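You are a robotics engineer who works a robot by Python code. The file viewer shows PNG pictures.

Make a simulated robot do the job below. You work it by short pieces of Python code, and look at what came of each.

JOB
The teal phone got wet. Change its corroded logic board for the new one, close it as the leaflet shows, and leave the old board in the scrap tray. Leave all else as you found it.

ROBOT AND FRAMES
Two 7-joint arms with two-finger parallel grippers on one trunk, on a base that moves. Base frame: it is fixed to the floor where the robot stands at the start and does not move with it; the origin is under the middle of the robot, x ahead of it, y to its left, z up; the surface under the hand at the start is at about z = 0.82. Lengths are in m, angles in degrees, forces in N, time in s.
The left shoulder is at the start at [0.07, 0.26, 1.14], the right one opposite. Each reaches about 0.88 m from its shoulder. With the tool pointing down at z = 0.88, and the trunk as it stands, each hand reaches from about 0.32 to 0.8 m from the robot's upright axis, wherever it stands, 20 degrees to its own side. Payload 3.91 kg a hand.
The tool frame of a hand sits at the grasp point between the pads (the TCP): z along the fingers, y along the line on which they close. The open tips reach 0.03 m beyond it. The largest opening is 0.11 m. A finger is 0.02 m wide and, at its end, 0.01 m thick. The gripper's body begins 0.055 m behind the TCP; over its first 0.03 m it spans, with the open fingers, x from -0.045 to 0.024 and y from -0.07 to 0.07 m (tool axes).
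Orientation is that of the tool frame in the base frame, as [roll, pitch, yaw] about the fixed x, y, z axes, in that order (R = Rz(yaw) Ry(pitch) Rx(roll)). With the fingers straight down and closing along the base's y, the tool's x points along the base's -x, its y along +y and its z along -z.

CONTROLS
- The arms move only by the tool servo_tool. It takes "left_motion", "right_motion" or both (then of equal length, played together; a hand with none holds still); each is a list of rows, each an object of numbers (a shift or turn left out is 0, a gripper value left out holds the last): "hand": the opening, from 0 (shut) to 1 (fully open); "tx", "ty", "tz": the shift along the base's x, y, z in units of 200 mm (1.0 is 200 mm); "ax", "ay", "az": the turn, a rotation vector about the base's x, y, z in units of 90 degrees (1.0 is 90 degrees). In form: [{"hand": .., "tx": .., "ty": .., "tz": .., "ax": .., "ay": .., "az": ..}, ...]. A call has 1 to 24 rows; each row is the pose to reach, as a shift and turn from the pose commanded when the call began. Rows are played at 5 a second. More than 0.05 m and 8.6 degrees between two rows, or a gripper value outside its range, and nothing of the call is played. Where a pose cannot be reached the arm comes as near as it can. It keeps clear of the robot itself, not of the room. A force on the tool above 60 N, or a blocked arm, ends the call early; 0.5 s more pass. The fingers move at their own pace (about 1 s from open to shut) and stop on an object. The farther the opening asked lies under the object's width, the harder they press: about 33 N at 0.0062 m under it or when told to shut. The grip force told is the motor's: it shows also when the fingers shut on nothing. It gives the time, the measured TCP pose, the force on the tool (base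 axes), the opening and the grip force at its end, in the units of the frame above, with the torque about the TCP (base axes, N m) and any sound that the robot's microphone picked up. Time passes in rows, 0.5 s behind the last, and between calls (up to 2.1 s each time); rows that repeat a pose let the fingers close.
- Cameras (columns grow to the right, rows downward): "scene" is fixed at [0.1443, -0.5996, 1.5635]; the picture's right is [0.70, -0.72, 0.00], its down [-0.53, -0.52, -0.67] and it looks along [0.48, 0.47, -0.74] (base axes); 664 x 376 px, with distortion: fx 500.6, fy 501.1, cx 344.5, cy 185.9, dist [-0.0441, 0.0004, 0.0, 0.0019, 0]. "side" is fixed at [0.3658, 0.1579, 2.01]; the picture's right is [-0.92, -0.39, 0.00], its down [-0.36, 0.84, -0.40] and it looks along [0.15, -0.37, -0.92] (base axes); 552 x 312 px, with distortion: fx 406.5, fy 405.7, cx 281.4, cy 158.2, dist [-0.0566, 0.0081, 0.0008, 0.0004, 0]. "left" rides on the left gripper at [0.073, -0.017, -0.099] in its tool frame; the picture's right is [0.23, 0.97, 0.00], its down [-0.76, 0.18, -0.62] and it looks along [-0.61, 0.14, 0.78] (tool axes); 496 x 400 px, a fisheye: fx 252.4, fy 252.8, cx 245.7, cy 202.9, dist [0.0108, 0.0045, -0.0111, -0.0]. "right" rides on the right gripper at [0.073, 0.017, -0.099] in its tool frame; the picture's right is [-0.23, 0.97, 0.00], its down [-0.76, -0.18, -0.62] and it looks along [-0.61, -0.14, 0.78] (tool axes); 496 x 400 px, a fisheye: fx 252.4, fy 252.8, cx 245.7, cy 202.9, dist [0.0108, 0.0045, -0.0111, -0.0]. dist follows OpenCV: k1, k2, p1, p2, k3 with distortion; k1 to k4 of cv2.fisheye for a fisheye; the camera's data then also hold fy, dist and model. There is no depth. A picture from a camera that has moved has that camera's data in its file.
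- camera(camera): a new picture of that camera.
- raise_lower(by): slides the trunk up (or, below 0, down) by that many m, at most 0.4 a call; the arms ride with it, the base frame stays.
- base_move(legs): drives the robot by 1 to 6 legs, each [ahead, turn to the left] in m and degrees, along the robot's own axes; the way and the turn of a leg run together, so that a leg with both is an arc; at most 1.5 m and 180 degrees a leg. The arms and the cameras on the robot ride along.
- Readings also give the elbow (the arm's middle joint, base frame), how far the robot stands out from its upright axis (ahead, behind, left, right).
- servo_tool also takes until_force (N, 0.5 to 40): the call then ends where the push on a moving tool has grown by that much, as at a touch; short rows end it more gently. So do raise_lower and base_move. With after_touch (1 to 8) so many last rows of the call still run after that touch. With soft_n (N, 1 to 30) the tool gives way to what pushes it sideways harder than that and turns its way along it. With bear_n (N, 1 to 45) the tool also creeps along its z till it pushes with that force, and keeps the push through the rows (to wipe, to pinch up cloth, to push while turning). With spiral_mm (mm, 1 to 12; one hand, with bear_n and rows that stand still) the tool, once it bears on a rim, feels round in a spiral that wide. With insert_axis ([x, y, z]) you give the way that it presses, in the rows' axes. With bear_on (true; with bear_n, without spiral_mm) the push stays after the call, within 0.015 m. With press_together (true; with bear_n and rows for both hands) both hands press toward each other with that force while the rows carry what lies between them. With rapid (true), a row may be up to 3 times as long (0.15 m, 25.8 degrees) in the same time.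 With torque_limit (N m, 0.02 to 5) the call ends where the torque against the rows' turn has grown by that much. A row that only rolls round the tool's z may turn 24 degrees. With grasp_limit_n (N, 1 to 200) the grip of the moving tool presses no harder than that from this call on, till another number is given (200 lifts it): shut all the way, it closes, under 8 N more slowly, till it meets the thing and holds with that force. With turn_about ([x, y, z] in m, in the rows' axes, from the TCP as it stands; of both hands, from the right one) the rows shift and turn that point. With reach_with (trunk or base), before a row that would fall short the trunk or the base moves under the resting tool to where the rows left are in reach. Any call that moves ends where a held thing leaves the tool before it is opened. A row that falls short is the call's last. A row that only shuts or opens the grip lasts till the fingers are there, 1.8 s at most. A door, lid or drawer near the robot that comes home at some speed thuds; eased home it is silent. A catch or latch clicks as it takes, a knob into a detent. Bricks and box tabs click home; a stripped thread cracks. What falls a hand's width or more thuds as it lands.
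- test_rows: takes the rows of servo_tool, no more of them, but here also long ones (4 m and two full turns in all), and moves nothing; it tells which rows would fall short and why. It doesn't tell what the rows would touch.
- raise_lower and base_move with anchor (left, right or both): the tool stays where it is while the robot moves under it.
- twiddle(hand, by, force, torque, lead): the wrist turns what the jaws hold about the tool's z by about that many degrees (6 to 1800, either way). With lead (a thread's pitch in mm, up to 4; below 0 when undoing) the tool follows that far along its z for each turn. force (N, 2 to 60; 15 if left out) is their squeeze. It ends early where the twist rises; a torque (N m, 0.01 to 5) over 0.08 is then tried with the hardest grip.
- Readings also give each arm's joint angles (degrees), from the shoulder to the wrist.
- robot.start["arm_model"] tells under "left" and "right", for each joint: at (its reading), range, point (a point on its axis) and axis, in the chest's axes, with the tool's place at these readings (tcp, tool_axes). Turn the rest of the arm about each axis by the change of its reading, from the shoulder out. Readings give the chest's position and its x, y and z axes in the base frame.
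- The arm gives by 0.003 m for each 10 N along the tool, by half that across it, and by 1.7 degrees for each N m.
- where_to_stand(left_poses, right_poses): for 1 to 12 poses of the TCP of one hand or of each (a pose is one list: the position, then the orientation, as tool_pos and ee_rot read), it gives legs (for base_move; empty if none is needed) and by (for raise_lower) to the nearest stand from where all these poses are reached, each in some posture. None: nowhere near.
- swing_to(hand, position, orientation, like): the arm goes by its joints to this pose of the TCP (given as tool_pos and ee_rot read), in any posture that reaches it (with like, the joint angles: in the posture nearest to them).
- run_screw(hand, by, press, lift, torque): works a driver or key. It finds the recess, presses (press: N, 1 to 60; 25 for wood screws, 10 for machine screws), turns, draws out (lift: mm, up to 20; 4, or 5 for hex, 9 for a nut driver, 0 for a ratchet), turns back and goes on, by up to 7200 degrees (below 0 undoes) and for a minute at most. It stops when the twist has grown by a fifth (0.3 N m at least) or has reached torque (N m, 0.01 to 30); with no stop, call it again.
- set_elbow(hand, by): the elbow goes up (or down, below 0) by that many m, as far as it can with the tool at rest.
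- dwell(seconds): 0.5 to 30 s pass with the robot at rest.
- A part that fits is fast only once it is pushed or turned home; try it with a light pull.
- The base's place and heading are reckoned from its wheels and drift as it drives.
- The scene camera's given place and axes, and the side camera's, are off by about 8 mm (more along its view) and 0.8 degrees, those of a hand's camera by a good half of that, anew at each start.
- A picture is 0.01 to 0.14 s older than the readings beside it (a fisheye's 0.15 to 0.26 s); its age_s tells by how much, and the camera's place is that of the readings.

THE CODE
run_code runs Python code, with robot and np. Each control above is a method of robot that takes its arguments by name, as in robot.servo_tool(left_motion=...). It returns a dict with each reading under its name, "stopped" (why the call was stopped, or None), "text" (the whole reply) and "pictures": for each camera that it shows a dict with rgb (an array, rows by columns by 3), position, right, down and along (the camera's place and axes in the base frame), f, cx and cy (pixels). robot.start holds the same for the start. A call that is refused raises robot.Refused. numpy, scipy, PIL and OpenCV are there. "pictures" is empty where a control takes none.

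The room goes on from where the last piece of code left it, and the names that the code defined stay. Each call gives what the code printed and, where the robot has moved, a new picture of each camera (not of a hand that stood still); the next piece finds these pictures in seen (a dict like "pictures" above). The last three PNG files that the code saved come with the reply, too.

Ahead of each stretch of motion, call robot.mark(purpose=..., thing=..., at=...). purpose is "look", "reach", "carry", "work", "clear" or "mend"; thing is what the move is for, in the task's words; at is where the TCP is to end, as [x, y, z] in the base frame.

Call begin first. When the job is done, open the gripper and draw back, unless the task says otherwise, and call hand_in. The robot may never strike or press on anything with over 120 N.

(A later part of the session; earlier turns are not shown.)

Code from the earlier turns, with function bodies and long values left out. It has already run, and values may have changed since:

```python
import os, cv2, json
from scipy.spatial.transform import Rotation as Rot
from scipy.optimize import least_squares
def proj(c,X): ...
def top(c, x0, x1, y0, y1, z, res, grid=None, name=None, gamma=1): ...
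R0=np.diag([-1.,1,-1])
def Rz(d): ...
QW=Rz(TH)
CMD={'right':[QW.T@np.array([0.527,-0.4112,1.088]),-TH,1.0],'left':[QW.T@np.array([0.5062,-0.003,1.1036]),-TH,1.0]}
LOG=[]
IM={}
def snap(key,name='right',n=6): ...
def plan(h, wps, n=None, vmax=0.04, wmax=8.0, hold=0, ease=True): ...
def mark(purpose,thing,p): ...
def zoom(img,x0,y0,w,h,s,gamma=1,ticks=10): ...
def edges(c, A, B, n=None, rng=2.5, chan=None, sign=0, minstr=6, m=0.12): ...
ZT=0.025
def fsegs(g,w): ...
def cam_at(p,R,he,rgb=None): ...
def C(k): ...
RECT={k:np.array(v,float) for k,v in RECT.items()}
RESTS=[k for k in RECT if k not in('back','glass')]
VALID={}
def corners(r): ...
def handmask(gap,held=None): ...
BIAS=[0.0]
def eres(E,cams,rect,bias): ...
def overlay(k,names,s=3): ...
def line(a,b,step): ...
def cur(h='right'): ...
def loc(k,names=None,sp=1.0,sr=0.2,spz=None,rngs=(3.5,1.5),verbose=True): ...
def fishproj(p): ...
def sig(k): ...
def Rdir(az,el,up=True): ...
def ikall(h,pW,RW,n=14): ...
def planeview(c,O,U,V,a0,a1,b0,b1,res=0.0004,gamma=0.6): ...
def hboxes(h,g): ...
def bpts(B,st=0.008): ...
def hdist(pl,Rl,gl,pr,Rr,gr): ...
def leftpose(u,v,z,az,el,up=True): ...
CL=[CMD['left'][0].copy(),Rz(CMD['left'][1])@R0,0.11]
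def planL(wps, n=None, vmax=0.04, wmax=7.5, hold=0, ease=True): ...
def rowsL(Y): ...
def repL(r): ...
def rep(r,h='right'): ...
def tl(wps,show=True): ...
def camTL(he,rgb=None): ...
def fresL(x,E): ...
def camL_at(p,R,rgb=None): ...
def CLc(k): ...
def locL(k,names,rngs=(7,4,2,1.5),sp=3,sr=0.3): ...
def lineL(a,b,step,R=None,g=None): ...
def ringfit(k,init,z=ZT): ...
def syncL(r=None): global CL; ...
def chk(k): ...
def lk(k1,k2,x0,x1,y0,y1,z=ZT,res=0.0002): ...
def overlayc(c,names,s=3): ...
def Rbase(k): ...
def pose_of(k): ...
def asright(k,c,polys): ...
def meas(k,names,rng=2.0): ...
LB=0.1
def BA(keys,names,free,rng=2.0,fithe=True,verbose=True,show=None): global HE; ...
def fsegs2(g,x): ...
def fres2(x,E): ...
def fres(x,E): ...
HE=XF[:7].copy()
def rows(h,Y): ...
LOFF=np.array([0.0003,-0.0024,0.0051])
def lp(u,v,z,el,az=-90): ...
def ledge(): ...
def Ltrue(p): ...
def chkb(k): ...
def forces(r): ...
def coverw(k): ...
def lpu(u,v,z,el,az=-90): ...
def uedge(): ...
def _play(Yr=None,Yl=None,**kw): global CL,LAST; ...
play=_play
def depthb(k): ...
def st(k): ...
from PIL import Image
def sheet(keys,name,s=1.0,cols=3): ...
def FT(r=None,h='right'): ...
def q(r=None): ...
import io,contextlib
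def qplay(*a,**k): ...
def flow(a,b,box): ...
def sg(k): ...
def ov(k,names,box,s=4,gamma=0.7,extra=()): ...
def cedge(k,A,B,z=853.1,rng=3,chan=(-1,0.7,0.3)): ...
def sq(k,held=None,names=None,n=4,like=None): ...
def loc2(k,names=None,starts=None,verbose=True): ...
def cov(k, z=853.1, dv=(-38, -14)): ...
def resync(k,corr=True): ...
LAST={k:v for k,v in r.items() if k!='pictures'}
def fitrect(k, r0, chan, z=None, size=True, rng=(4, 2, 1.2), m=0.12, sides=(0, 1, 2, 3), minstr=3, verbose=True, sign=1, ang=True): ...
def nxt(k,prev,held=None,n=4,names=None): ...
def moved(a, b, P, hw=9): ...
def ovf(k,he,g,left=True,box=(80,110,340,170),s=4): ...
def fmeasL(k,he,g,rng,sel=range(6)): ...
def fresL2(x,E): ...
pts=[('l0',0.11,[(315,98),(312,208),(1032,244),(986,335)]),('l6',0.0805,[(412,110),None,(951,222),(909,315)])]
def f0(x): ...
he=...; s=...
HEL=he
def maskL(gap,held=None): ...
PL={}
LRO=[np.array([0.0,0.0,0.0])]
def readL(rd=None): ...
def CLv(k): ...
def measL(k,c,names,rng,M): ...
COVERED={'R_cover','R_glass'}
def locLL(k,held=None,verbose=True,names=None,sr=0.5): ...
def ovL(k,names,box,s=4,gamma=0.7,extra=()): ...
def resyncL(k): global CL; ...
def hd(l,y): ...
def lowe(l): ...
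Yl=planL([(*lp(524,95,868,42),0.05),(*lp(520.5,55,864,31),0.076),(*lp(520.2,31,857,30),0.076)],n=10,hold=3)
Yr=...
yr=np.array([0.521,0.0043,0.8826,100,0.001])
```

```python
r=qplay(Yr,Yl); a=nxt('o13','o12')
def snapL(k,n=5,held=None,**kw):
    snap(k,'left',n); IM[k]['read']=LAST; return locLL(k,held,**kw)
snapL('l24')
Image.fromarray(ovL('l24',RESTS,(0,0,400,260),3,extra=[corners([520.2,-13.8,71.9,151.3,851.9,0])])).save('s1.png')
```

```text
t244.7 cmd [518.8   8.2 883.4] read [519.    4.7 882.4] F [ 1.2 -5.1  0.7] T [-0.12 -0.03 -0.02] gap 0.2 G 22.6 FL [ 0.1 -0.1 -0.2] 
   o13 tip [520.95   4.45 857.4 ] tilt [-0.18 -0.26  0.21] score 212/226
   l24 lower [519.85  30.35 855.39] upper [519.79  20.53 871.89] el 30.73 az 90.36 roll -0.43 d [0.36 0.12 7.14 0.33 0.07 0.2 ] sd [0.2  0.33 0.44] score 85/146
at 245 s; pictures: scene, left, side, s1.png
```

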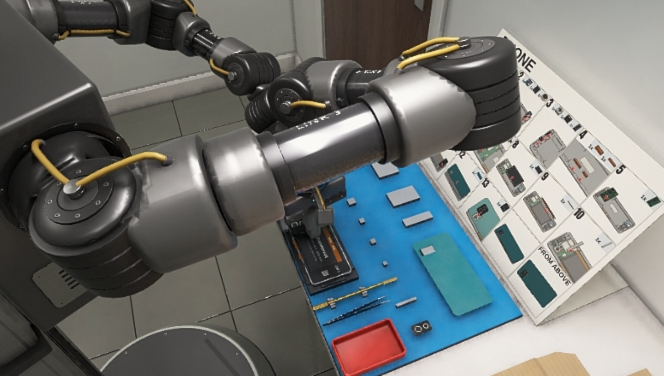

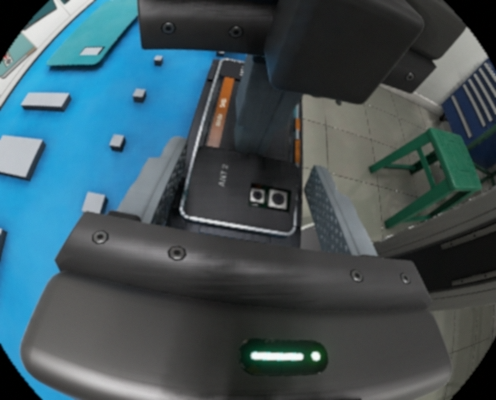

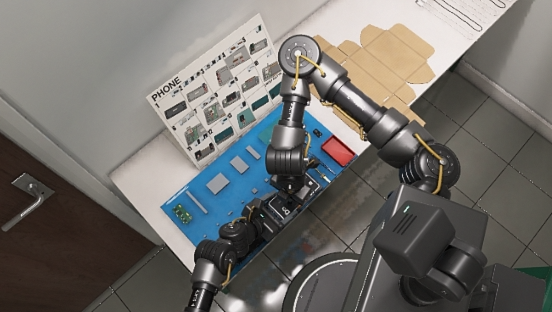

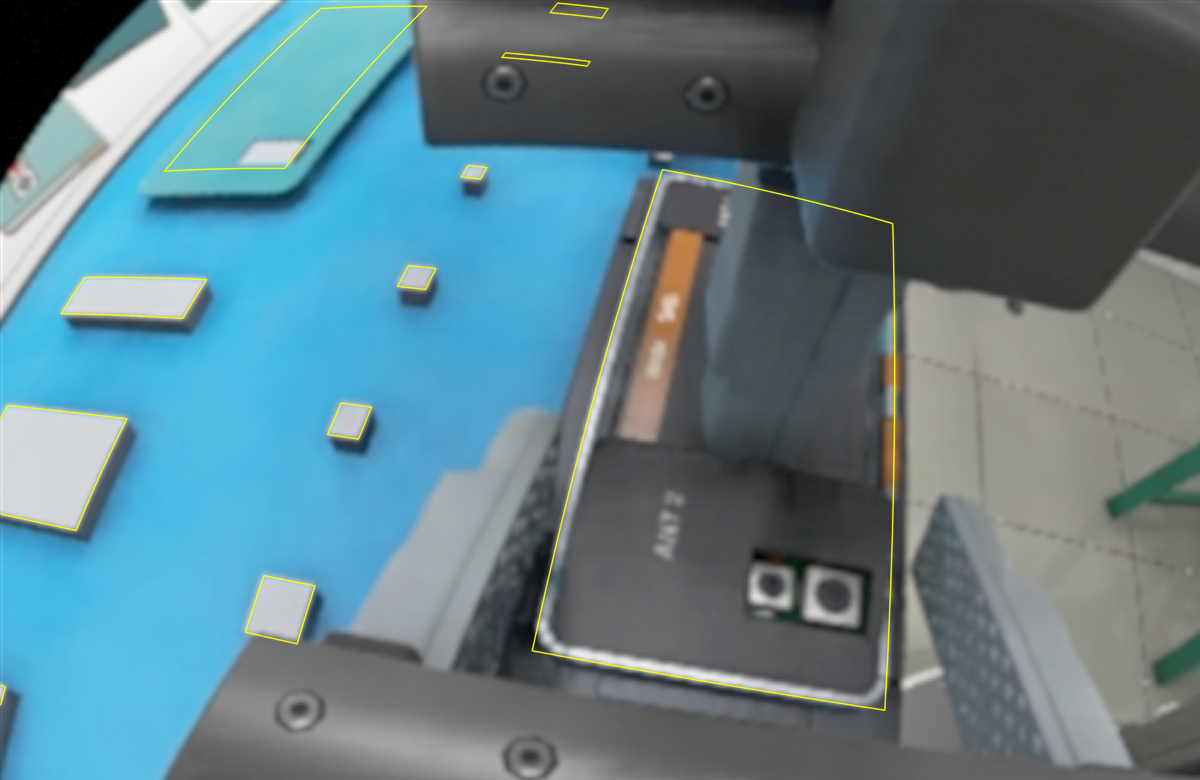

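```python
def qL(r=None):
    r=r or LAST; F,T=FT(r,'left'); print('   L t%.1f'%r['time_s'],'lower cmd',lowe(CL).round(1),'F',F.round(1),'T',T.round(2),'gap %.1f'%(r['left_finger_gap']*1000),'G',r['left_gripper_force'],r['stopped'] or '',[l for l in r['text'].split('\n') if l.startswith('heard')])
def lplay(Yl,Yr=None,**k):
    b=io.StringIO()
    with contextlib.redirect_stdout(b): r=play(Yr,Yl,**k)
    qL(r)
    if Yr is not None: q(r)
    return r
resyncL('l24')
p,R=lp(520.2,30.4,852.8,30.5)
Yl=[(p+[0,0,0.0018],R,0.0715),(p,R,0.0715),(p,R,0.0715),(p,R,0.0715)]
r=lplay(Yl); snapL('l25')
if abs(FT(r,'left')[0][2])<3:
    r=lplay([(p,R,0.0)]*5,grasp_limit_n=8); snapL('l26')
```

```text
resyncL [-0.66 -0.95 -1.35]
   L t246.6 lower cmd [520.2  30.4 852.8] F [-0.   0.1 -0.2] T [ 0.03 -0.01  0.  ] gap 75.8 G 0.0  []
   l25 lower [520.63  29.65 852.97] upper [520.66  19.89 869.5 ] el 30.55 az 90.47 roll -0.17 d [ 0.46 -1.02  6.05  0.55  0.03  0.33] sd [0.2  0.29 0.42] score 87/153
   L t248.5 lower cmd [520.2  30.4 852.8] F [-1.6 -0.3  0.5] T [-0.04  0.02 -0.04] gap 67.0 G 7.0  []
   l26 lower [519.8   29.74 853.02] upper [519.82  19.98 869.56] el 30.53 az 90.36 roll -0.14 d [-0.38 -1.28  5.59  0.43 -0.09  0.28] sd [0.18 0.22 0.42] score 90/169
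at 249 s; pictures: scene, left, side
```

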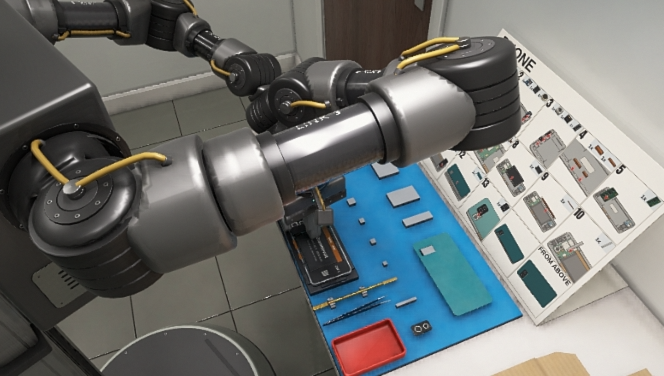

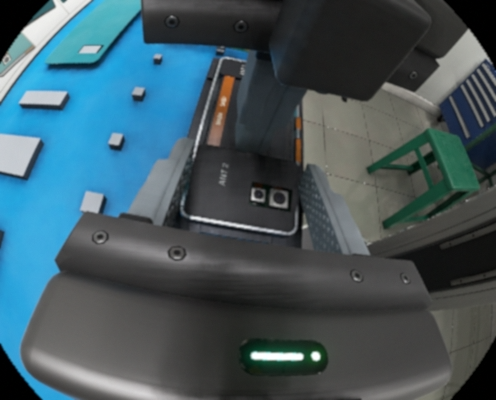

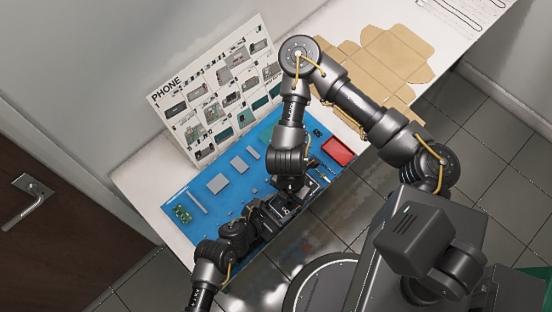

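```python
mark('clear','upper black cover in the phone',[0.520,-0.045,0.884])
Y=np.array([[0.5195,0.005,0.8834,100,0.001],[0.520,-0.002,0.8834,100,0.001],[0.520,-0.018,0.884,100,0.001],[0.5195,-0.036,0.884,100,0.001],[0.519,-0.047,0.883,100,0.001],[0.519,-0.050,0.882,100,0.001]])
r=qplay(Y)
robot.mark(purpose='carry',thing='upper black cover',at=[round(float(x),4) for x in QW@lp(712.6,29.6,838.7,39.5)[0]])
p0,R_=CL[0].copy(),CL[1].copy()
Yl=[(p0+[-0.0006,-0.0003,0.002],R_,0.0),(p0+[-0.0006,-0.0005,0.007],R_,0.0),(p0+[0,0,0.013],R_,0.0),(p0+[0,0,0.013],R_,0.0),(p0+[0,0,0.013],R_,0.0)]
r=lplay(Yl); snapL('l27')
Yl=planL([(*lp(560,32,878,33),0.0),(*lp(690,31,872,38.5),0.0),(*lp(712.6,29.6,850,39.5),0.0)],vmax=0.03,hold=2)
print(len(Yl),robot.test_rows(left_motion=rowsL(Yl))['text'][:400])
Image.fromarray(np.hstack([zoom(IM[k]['rgb'],160,110,170,140,4,gamma=0.6,ticks=20) for k in ['l26','l27']])).save('s1.png')
```

```text
t250.0 cmd [519. -50. 882.] read [519.6 -50.3 879.7] F [-0.1 -0.4  0.7] T [0.   0.02 0.  ] gap 0.2 G 22.6 FL [-1.3 -2.1  0.5] 
   L t251.1 lower cmd [520.2  30.4 865.8] F [ 0.4 -0.   0.3] T [-0.03  0.01  0.03] gap 67.0 G 7.1  []
   l27 lower [521.03  31.38 866.  ] upper [521.13  21.68 882.57] el 30.35 az 90.27 roll 0.16 d [1.42 0.17 5.73 0.25 0.26 0.09] sd [0.19 0.25 0.36] score 98/193
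10 every row is in reach
at 251 s; pictures: scene, right, left, side, s1.png
```

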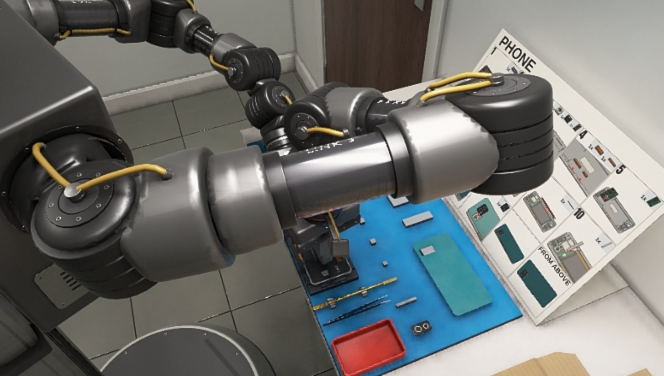

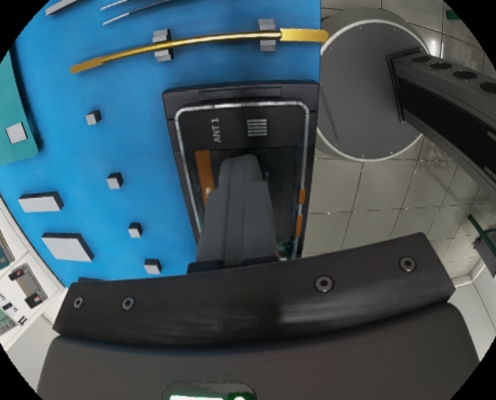

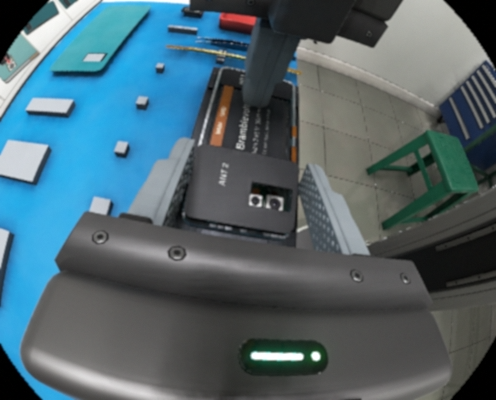

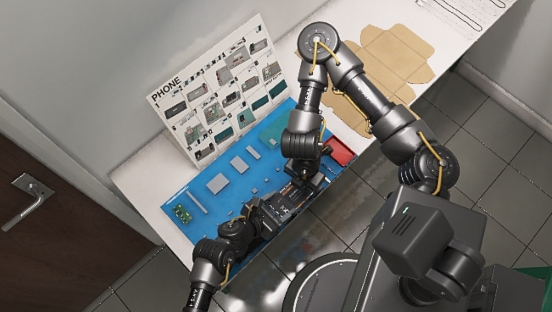

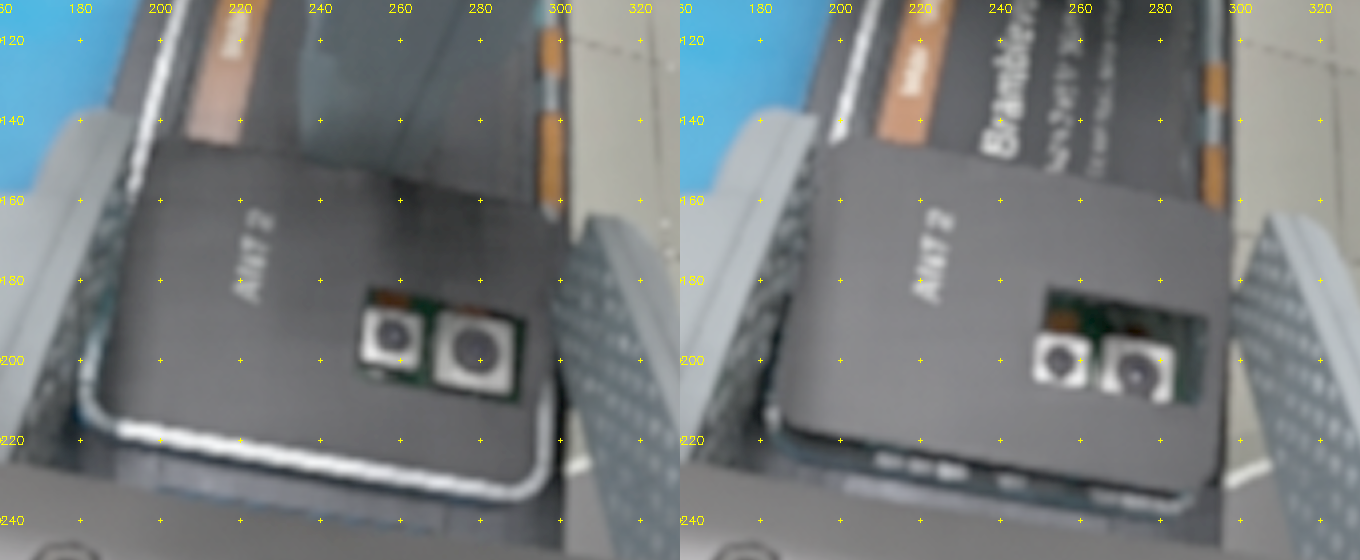

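```python
r=lplay(Yl); 
HELD_UP=[(x,y,z) for x in (-0.03,0.01) for y in (-0.036,0.036) for z in (-0.01,0.045)]
snapL('l28',names=['R_low','s3','s2','s1','s4','R_brk'])
Image.fromarray(ovL('l28',RESTS,(60,0,436,270),3)).save('s1.png')
```

```text
L t253.3 lower cmd [712.6  29.6 850. ] F [0.5 0.2 0.2] T [-0.03 -0.01  0.  ] gap 67.0 G 6.9  []
   l28 lower [710.36  29.91 848.28] upper [710.45  17.83 863.2 ] el 39.00 az 89.84 roll 0.46 d [2.14 0.25 3.71 0.2  0.52 0.16] sd [0.24 0.21 0.3 ] score 79/152
at 253 s; pictures: scene, left, side, s1.png
```

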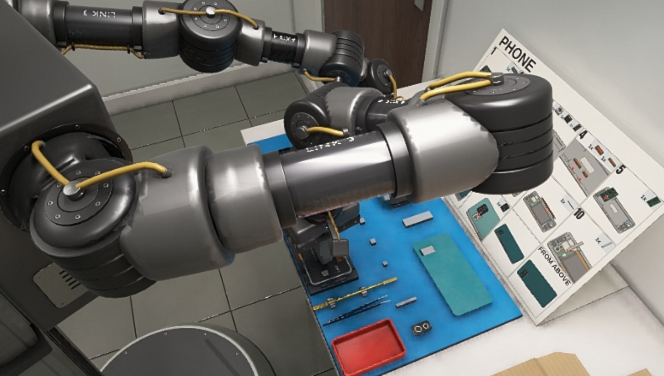

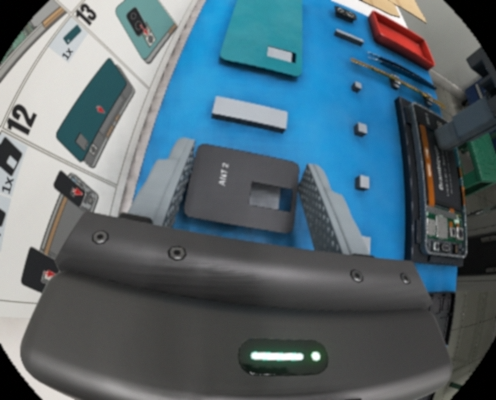

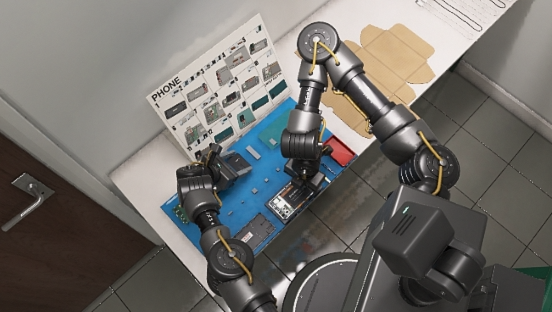

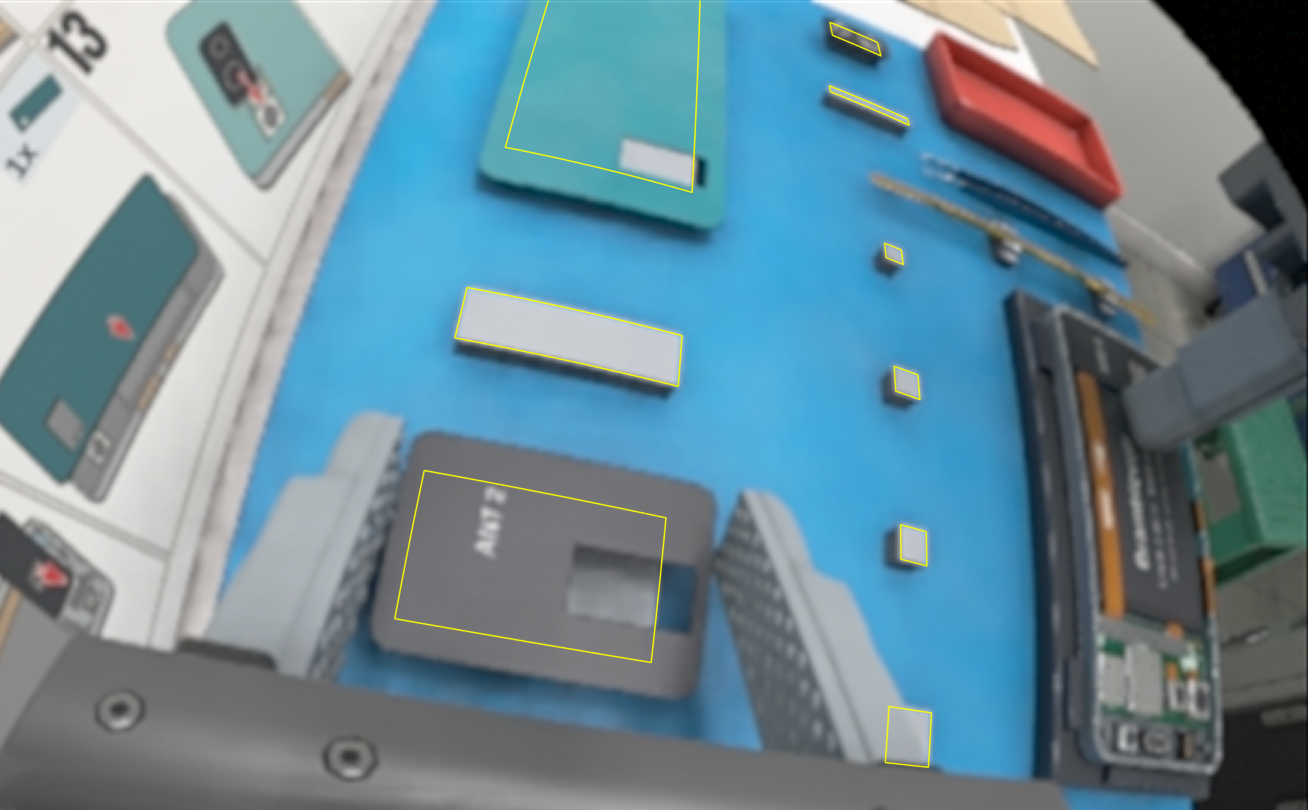

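```python
resyncL('l28')
p,R=lp(712.6,29.6,838.7,39.5)
Yl=[(p+[-0.001,0,0.006],R,0.0),(p+[0,0,0.0025],R,0.0),(p+[0,0,0.0008],R,0.0)]+[(p,R,0.0)]*3
r=lplay(Yl); snapL('l29',names=['R_low','s3','s2','s1','s4','R_brk'])
print({n:flow('l28','l29',x) for n,x in {'ANT':(212,158,234,190)}.items()})
Image.fromarray(np.hstack([zoom(IM[k]['rgb'],160,110,170,140,4,gamma=0.6,ticks=20) for k in ['l28','l29']])).save('s1.png')
```

```text
resyncL [-1.98  0.54 -1.87]
   L t254.5 lower cmd [712.6  29.6 838.7] F [0.2 0.2 0.2] T [-0.01 -0.04 -0.01] gap 67.0 G 7.2  []
   l29 lower [713.44  28.9  838.38] upper [713.41  16.69 853.2 ] el 39.47 az 90.10 roll -0.20 d [ 0.74 -1.6   4.35  0.08  0.5  -0.14] sd [0.2  0.21 0.3 ] score 76/153
{'ANT': array([-0.03, -0.04])}
at 255 s; pictures: scene, left, side, s1.png
```

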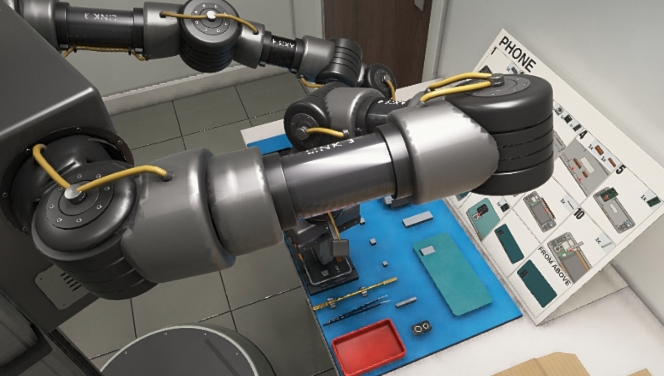

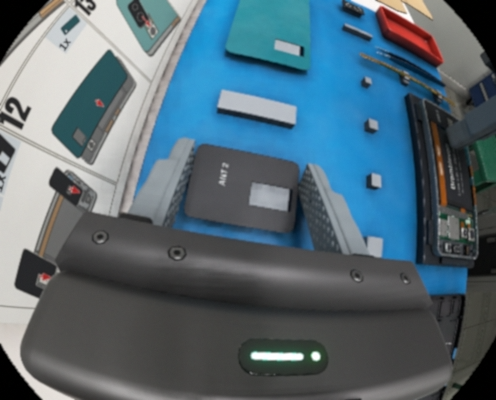

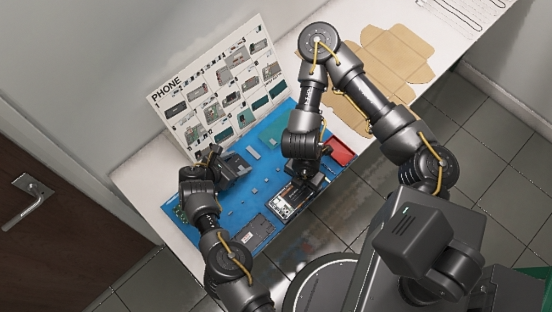

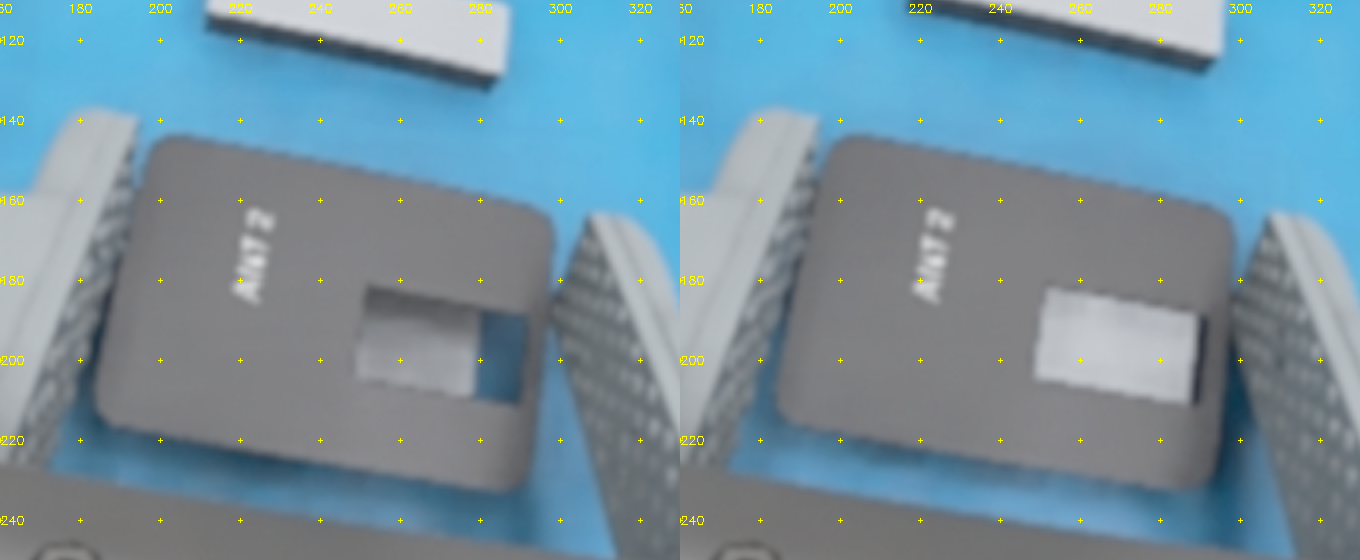

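```python
p,R=CL[0].copy()+[0,0,-0.0006],CL[1].copy()
robot.mark(purpose='clear',thing='upper black cover',at=[round(float(x),4) for x in QW@lp(525,150,880,45)[0]])
r=lplay([(p,R,0.0),(p,R,0.0),(p,R,0.076),(p,R,0.076),(p+[0,0,0.001],R,0.076)],grasp_limit_n=200)
snapL('l30',names=['R_low','s3','s2','s1','s4','R_brk'])
Image.fromarray(np.hstack([zoom(IM[k]['rgb'],160,110,170,140,4,gamma=0.6,ticks=20) for k in ['l29','l30']])).save('s1.png')
if r['left_finger_gap']>0.072:
    Yl=planL([(*lp(711,36,856,39.5),0.076),(*lp(670,90,880,41),0.05),(*lp(560,145,884,44),0.01),(*lp(525,150,880,45),0.001)],hold=2)
    print(min(hd(l,cur()) for l in Yl)); r=lplay(Yl); COVERED.add('R_up'); snapL('l31',n=10)
```

```text
L t256.2 lower cmd [712.6  29.6 839.1] F [-0.6  0.5 -0.1] T [-0.01  0.02  0.01] gap 75.7 G 0.0  []
   l30 lower [713.55  28.69 837.98] upper [713.53  16.48 852.8 ] el 39.46 az 90.09 roll -0.15 d [-0.07 -1.34  4.95  0.17  0.42 -0.11] sd [0.2  0.2  0.29] score 77/153
112.4242636224768
   L t258.4 lower cmd [525. 150. 880.] F [-0.6 -0.2  0. ] T [-0.01 -0.01 -0.03] gap 0.4 G 24.3  []
   l31 lower [525.57 149.87 882.68] upper [525.48 136.35 896.31] el 44.77 az 90.00 roll -0.37 d [0.21 0.12 6.62 0.08 0.12 0.21] sd [0.14 0.21 0.33] score 132/264
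at 258 s; pictures: scene, left, side, s1.png
```

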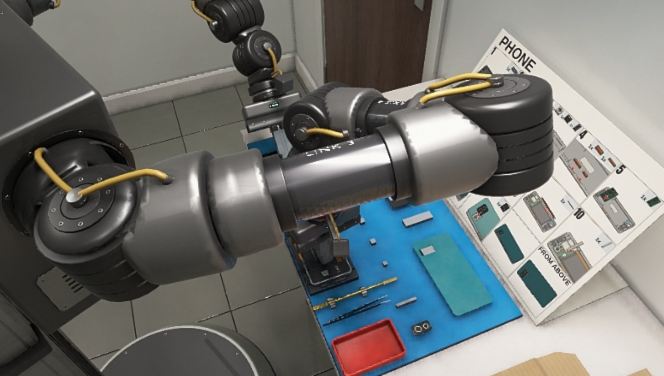

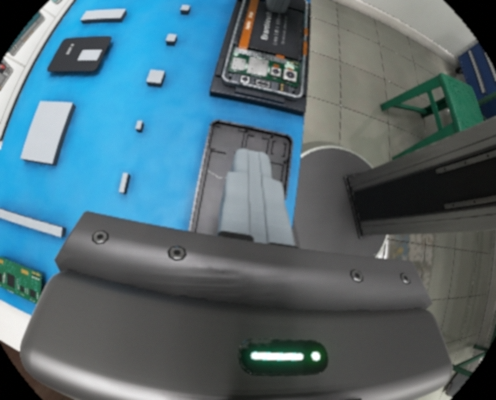

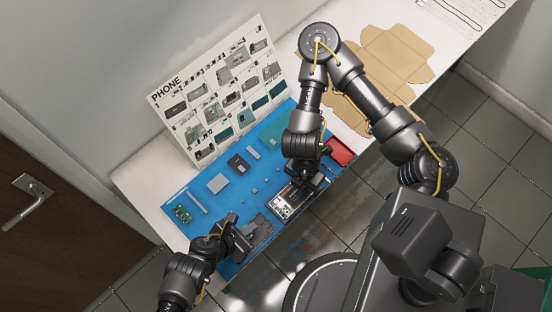

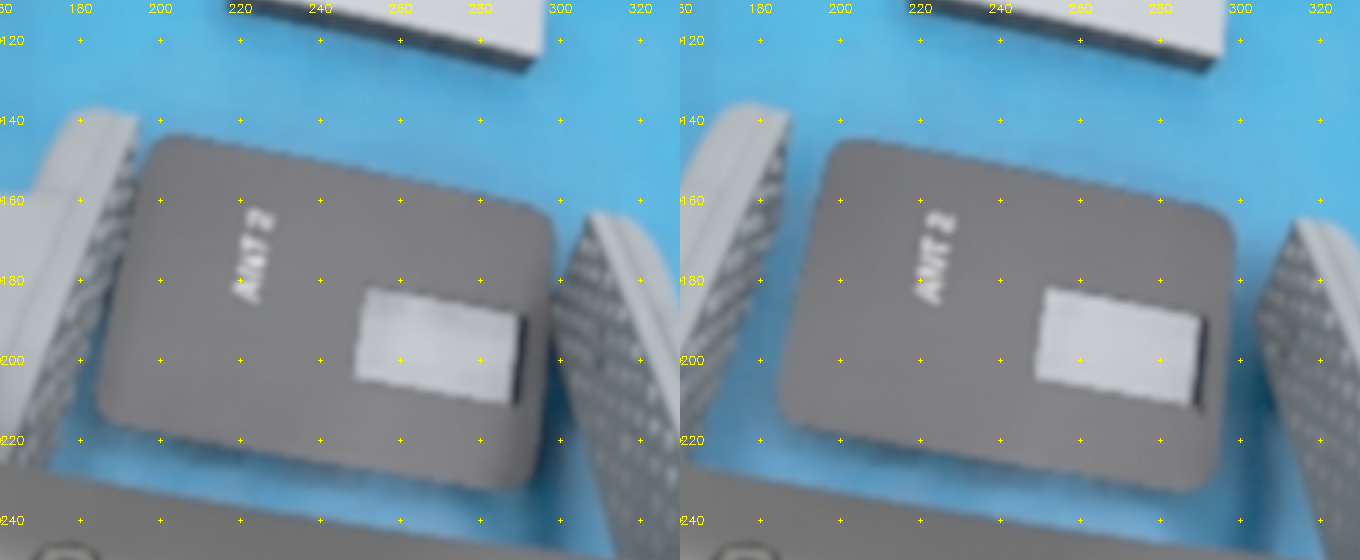

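```python
COV_T={'R_glass':[160,1e9],'R_cover':[219,1e9],'R_up':[252,1e9]}
for nm in RESTS: VALID[nm]=(lambda nm:lambda k:not (nm in COV_T and IM[k].get('read') and COV_T[nm][0]<IM[k]['read']['time_s']<COV_T[nm][1]))(nm)
snap('p0',n=6); loc2('p0')
im=top(C('p0'),0.475,0.565,-0.10,-0.03,0.8519,0.0001,grid=0.01,gamma=0.5); Image.fromarray(im).save('s1.png')
resync('p0')
mark('reach','lower black cover in the phone',[0.520,-0.0525,0.8753])
Y=np.array([[0.520,-0.0515,0.879,100,0.001],[0.520,-0.052,0.8765,100,0.001]]+[[0.520,-0.0525,0.8753,100,0.001]]*3)
r=qplay(Y); a=nxt('p1','p0')
```

```text
p0 tip [521.38 -50.33 854.98] tilt [ 0.13 -0.3   0.23] score 93/102
   resync [ 2.38 -0.33 -2.02] corr [-0.13  0.3 ]
t259.5 cmd [520.  -52.5 875.3] read [518.9 -51.9 874.3] F [-0.3  0.2 -0. ] T [-0.03  0.02 -0.01] gap 0.2 G 23.2 FL [ 0.2 -0.1  0.1] 
   p1 tip [520.11 -52.04 851.  ] tilt [-0.2   0.33  0.28] score 91/102
at 260 s; pictures: scene, right, side, s1.png
```

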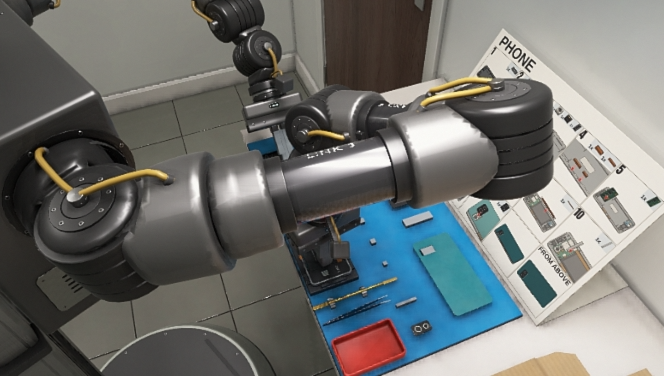

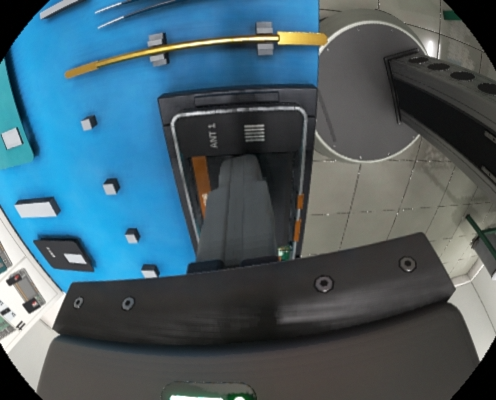

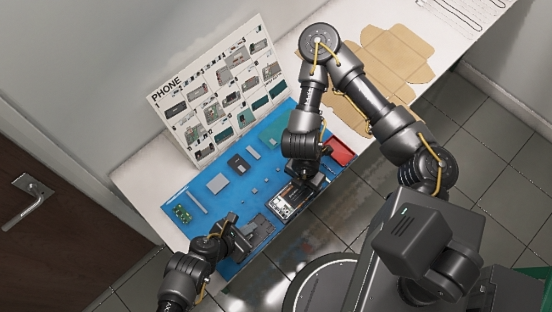

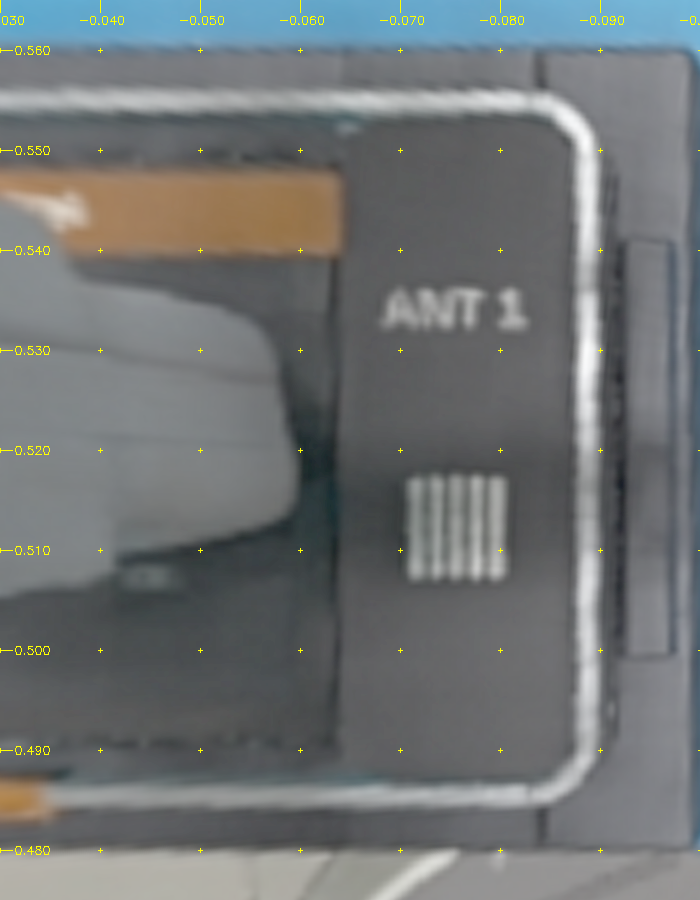

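```python
mark('work','lower black cover in the phone',[0.520,-0.056,0.877])
Y=np.vstack([[[0.520,-0.0532,0.8746,100,0.001]],line([0.520,-0.0532,0.8746,100,0.001],[0.520,-0.0605,0.8748,100,0.001],0.0013)]); Y=np.vstack([Y,Y[-1:],Y[-1:]])
r=qplay(Y); a=nxt('p2','p1'); prev='p2'; z0=a[2]
if 'heard' not in r['text'] and FT(r)[0][1]>5:
  for i,z in enumerate([0.8760,0.8770,0.8780]):
    r=qplay(np.array([[0.520,-0.0605,z,100,0.001]]*4)); k='p%d'%(3+i); a=nxt(k,prev); prev=k
    if r['stopped'] or 'heard' in r['text'] or a[2]>z0+0.7: break
```

```text
t261.4 cmd [520.  -60.5 874.8] read [519.5 -60.8 877. ] F [ 0.3 -0.3  0.2] T [-0.03  0.01  0.01] gap 0.2 G 23.1 FL [-0.3 -0.5  0.1] 
   p2 tip [520.21 -61.19 851.75] tilt [-0.21  0.46  0.33] score 105/130
at 261 s; pictures: scene, right, side
```

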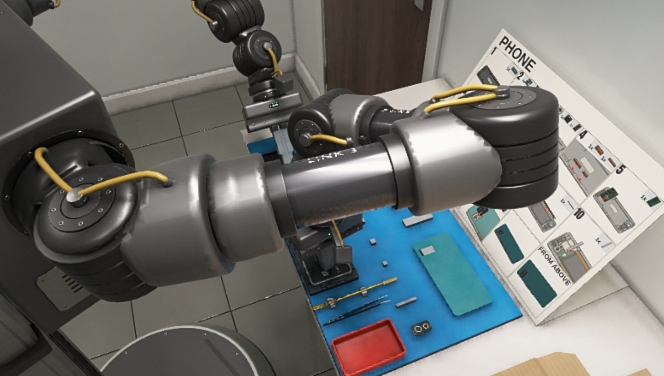

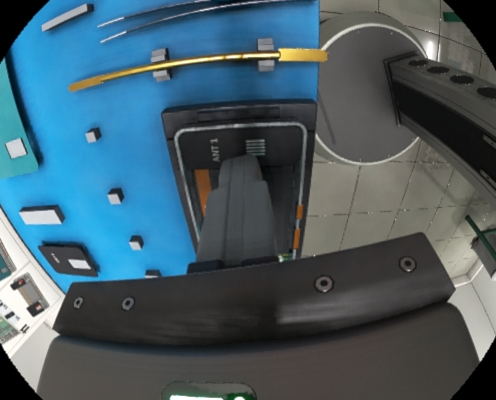

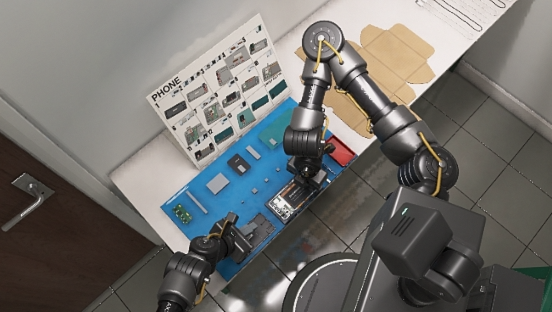

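```python
for L in LOG[-5:]:
    d=L[2]; print(d['time_s'],(L[0][:3]*1000).round(1),(QW.T@np.array(d['right_tool_pos'])*1000).round(1),d['right_joint angles'],d['chest position'],d['trunk travel left (down, up)'])
print([ (j['range']) for j in robot.start['arm_model']['right']['joints']] if 'joints' in robot.start['arm_model']['right'] else robot.start['arm_model']['right'])
print(LAST['text'])
```

```text
254.5 [519. -50. 882.] [520.1 -50.3 879.4] [99.2, 35.2, -119.1, 142.2, -69.2, -13.8, 115.3] [0.1212, -0.0009, 1.1956] [-0.708, 0.232]
256.2 [519. -50. 882.] [520.1 -50.2 879.4] [99.2, 35.2, -119.1, 142.2, -69.2, -13.8, 115.3] [0.1212, -0.0008, 1.1956] [-0.708, 0.232]
258.4 [519. -50. 882.] [520.9 -49.9 878.7] [100.0, 35.3, -118.9, 142.6, -69.3, -13.1, 115.6] [0.1218, -0.0017, 1.1908] [-0.708, 0.232]
259.5 [520.  -52.5 875.3] [518.9 -51.9 874.3] [99.3, 35.5, -119.0, 142.1, -69.1, -12.9, 114.8] [0.1215, -0.0017, 1.1908] [-0.702, 0.238]
261.4 [520.  -60.5 874.8] [519.5 -60.8 877. ] [99.4, 37.2, -119.3, 142.8, -69.4, -13.3, 113.9] [0.1215, -0.0016, 1.1908] [-0.702, 0.238]
{'at': [137.95, 58.69, -125.28, 123.26, -83.65, 23.25, 148.4], 'range': [[-66.0, 170.0], [-23.0, 147.0], [-147.0, 147.0], [2.0, 144.0], [-84.0, 84.0], [-115.0, 115.0], [-172.0, 172.0]], 'point': [[0.0698, -0.1876, 0.0001], [0.0698, -0.2599, 0.0001], [0.1093, -0.3569, 0.044], [0.2293, -0.57, 0.1503], [0.3831, -0.3939, 0.1388], [0.4092, -0.41, 0.0676], [0.4092, -0.41, 0.0126]], 'axis': [[0.0, -1.0, 0.0002], [0.7426, -0.0001, -0.6697], [0.348, -0.8543, 0.3861], [-0.2757, 0.3003, 0.9131], [0.7824, -0.4817, 0.3947], [0.5244, 0.8515, -0.0005], [-0.0003, -0.0005, -1.0]], 'slides': [False, False, False, False, False, False, False], 'tcp': [0.4091, -0.4101, -0.1224], 'tool_axes': [[-1.0, 0.0006, 0.0003], [0.0006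, 1.0, -0.0005], [-0.0003, -0.0005, -1.0]]}
time_s: 261.4
left_tool_pos: [0.5479, -0.0512, 0.9041]
left_ee_rot: [-179.3, -45.3, -113.4]
left_wrist_force: [-0.4, 0.5, 0.3]
left_mean force: [-0.49, -0.36, 0.07]
left_ft_torque: [-0.02, 0.02, -0.04]
left_finger_gap: 0.0004
left_gripper_force: 24.2
left_joint angles: [93.6, 15.0, -117.6, 103.7, -21.3, 15.6, -110.8]
left_elbow: [0.5635, 0.3323, 1.204]
right_tool_pos: [0.4558, -0.2566, 0.877]
right_ee_rot: [179.5, -0.3, -102.7]
right_wrist_force: [-1.4, 0.6, 0.6]
right_mean force: [0.21, -0.38, 0.21]
right_ft_torque: [-0.02, 0.02, 0.01]
right_finger_gap: 0.0002
right_gripper_force: 23.1
right_joint angles: [99.4, 37.2, -119.3, 142.8, -69.4, -13.3, 113.9]
right_elbow: [0.5067, -0.4672, 1.2297]
right joints allow a turn about the tool's z of: [60.0, -280.0]
trunk travel left (down, up): [-0.702, 0.238]
robot x, y, heading: [0.1216, -0.0024, 0.1]
stands out: [0.528, 0.284, 0.4, 0.545]
chest position: [0.1215, -0.0016, 1.1908]
chest axes: [[1.0, -0.0002, -0.0002], [0.0002, 1.0, 0.0], [0.0002, 0.0, 1.0]]
at 261 s; pictures: none, as the robot has not moved
```

```python
mark('mend','lower black cover in the phone',[0.520,-0.052,0.8753])
z0=LAST['right_tool_pos'][2]; zl=LAST['left_tool_pos'][2]
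r=robot.raise_lower(by=0.035); LAST={k:v for k,v in r.items() if k!='pictures'}
print(r['right_tool_pos'][2]-z0,r['left_tool_pos'][2]-zl,r['chest position'])
CMD['right'][0]=CMD['right'][0]+[0,0,0.035]; CL[0]=CL[0]+[0,0,0.035]
snap('p3',n=4); loc2('p3'); resync('p3')
Y=plan('right',[(0.520,-0.052,0.882,100,0.001),(0.520,-0.0515,0.8785,100,0.001)],hold=2)
r=qplay(Y); snap('p4',n=4); loc2('p4'); print(r['right_joint angles'],r['chest position'])
```

```text
0.03469999999999995 0.03489999999999993 [0.1226, -0.0001, 1.2248]
   p3 tip [520.01 -61.09 886.51] tilt [-0.12  0.51  0.3 ] score 127/157
   resync [ 0.01 -0.59  1.71] corr [ 0.12 -0.51]
t263.6 cmd [520.  -51.5 878.5] read [518.1 -51.1 878.2] F [ 0.3 -0.4  0. ] T [ 0.01  0.02 -0.01] gap 0.2 G 22.9 FL [-0.2  0.   0.2] 
   p4 tip [519.71 -51.94 853.34] tilt [ 0.06 -0.27  0.32] score 91/102
[94.1, 35.0, -120.2, 139.4, -68.7, -18.6, 112.6] [0.1224, -0.0, 1.2248]
at 264 s; pictures: scene, right, left, side
```

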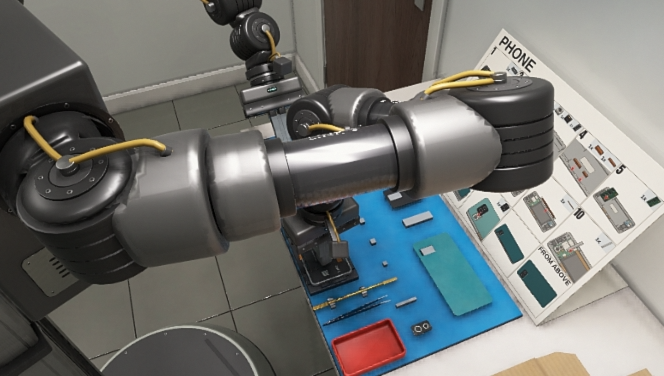

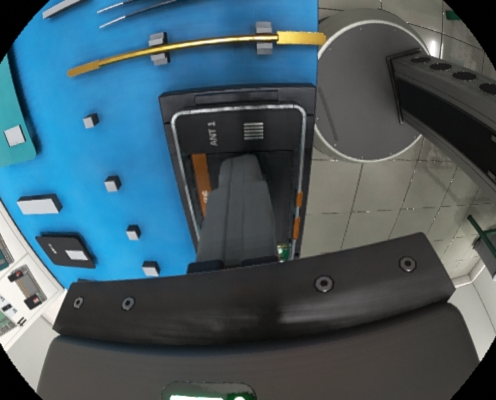

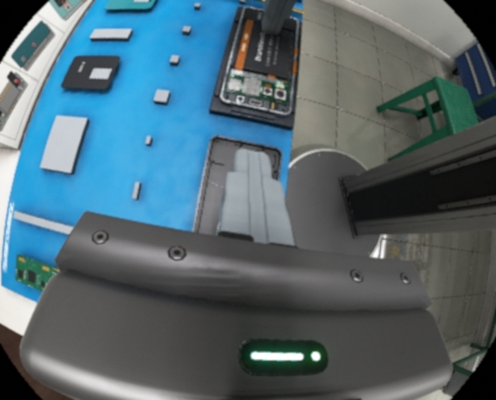

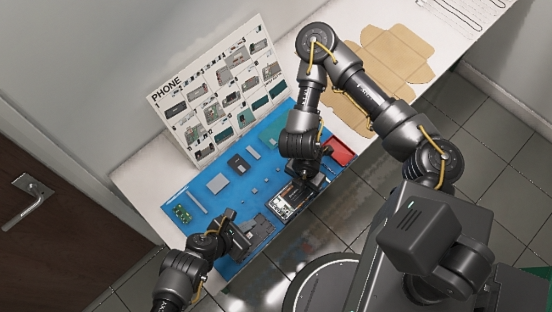

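```python
mark('work','lower black cover in the phone',[0.520,-0.056,0.877])
Y=np.array([[0.520,-0.0518,0.8765,100,0.001],[0.520,-0.052,0.8749,100,0.001],[0.520,-0.0522,0.8749,100,0.001]])
Y=np.vstack([Y,line(Y[-1],[0.520,-0.0603,0.8751,100,0.001],0.0014)]); Y=np.vstack([Y,Y[-1:],Y[-1:]])
r=qplay(Y); a=nxt('p5','p4'); prev='p5'; z0=a[2]
if 'heard' not in r['text'] and FT(r)[0][1]>5:
  for i,z in enumerate([0.8763,0.8773,0.8783]):
    r=qplay(np.array([[0.520,-0.0603,z,100,0.001]]*4)); k='p%d'%(6+i); a=nxt(k,prev); prev=k
    if r['stopped'] or 'heard' in r['text'] or a[2]>z0+0.7: break
```

```text
t265.9 cmd [520.  -60.3 875.1] read [518.4 -54.8 875.4] F [-0.7 11.1 -1. ] T [ 0.3  -0.02 -0.07] gap 0.2 G 22.9 FL [-0.1  0.2 -0.2] 
   p5 tip [519.88 -54.22 850.37] tilt [ 0.79 -0.18  0.26] score 87/99
t266.8 cmd [520.  -60.3 876.3] read [519.  -54.7 875.7] F [0.2 9.3 0.3] T [ 0.26  0.03 -0.04] gap 0.2 G 23.4 FL [-0.2  0.3 -0.4] 
   > heard: pop
   p6 tip [519.94 -55.19 851.92] tilt [ 0.68 -0.3   0.22] score 95/106
at 267 s; pictures: scene, right, side
```

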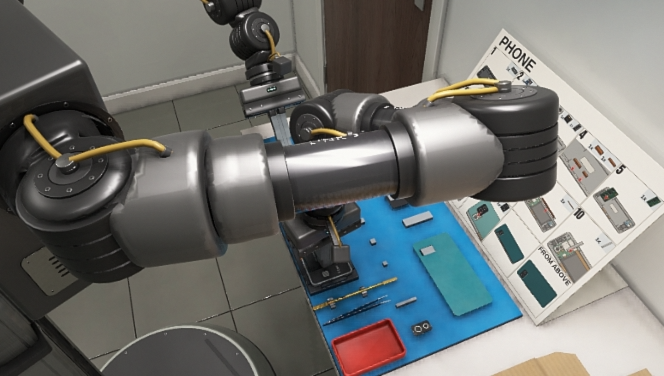

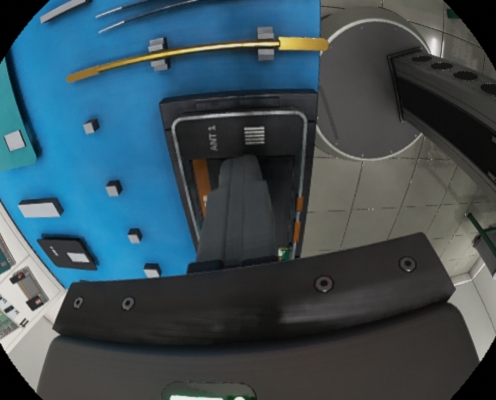

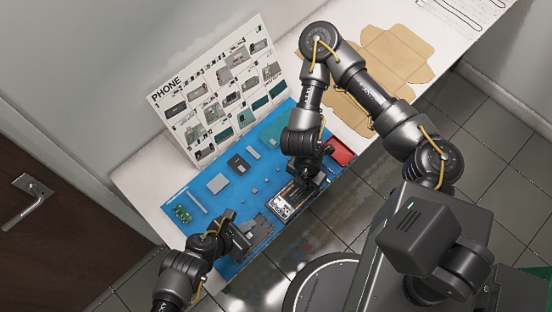

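```python
mark('reach','lower black cover in the phone',[0.520,-0.073,0.8775])
Y1=np.array([[0.520,-0.057,0.8755,100,0.001],[0.520,-0.053,0.8753,100,0.001],[0.520,-0.051,0.877,100,0.001]])
old=[CMD['right'][0].copy(),CMD['right'][1],CMD['right'][2]]; CMD['right']=[Y1[-1][:3].copy(),100,0.001/0.11]
Y2=plan('right',[(0.520,-0.053,0.883,112,0.001),(0.520,-0.069,0.884,168,0.001),(0.520,-0.073,0.8795,180,0.001)],hold=2); CMD['right']=old
r=qplay(np.vstack([Y1,Y2])); snap('p7',n=6); loc2('p7'); print(r['right_joint angles'])
im=top(C('p7'),0.475,0.565,-0.10,0.07,0.851,0.00012,grid=0.01,gamma=0.5); Image.fromarray(im).save('s1.png')
```

```text
t270.5 cmd [520.  -73.  879.5] read [518.7 -74.3 878.6] F [ 0.2  0.3 -0.1] T [-0.04  0.01  0.01] gap 0.2 G 22.9 FL [0.1 0.1 0.2] 
   p7 tip [519.79 -71.91 854.22] tilt [0.65 0.2  0.28] score 77/86
[93.0, 40.6, -117.7, 141.5, -70.9, -18.6, 29.9]
at 271 s; pictures: scene, right, side, s1.png
```

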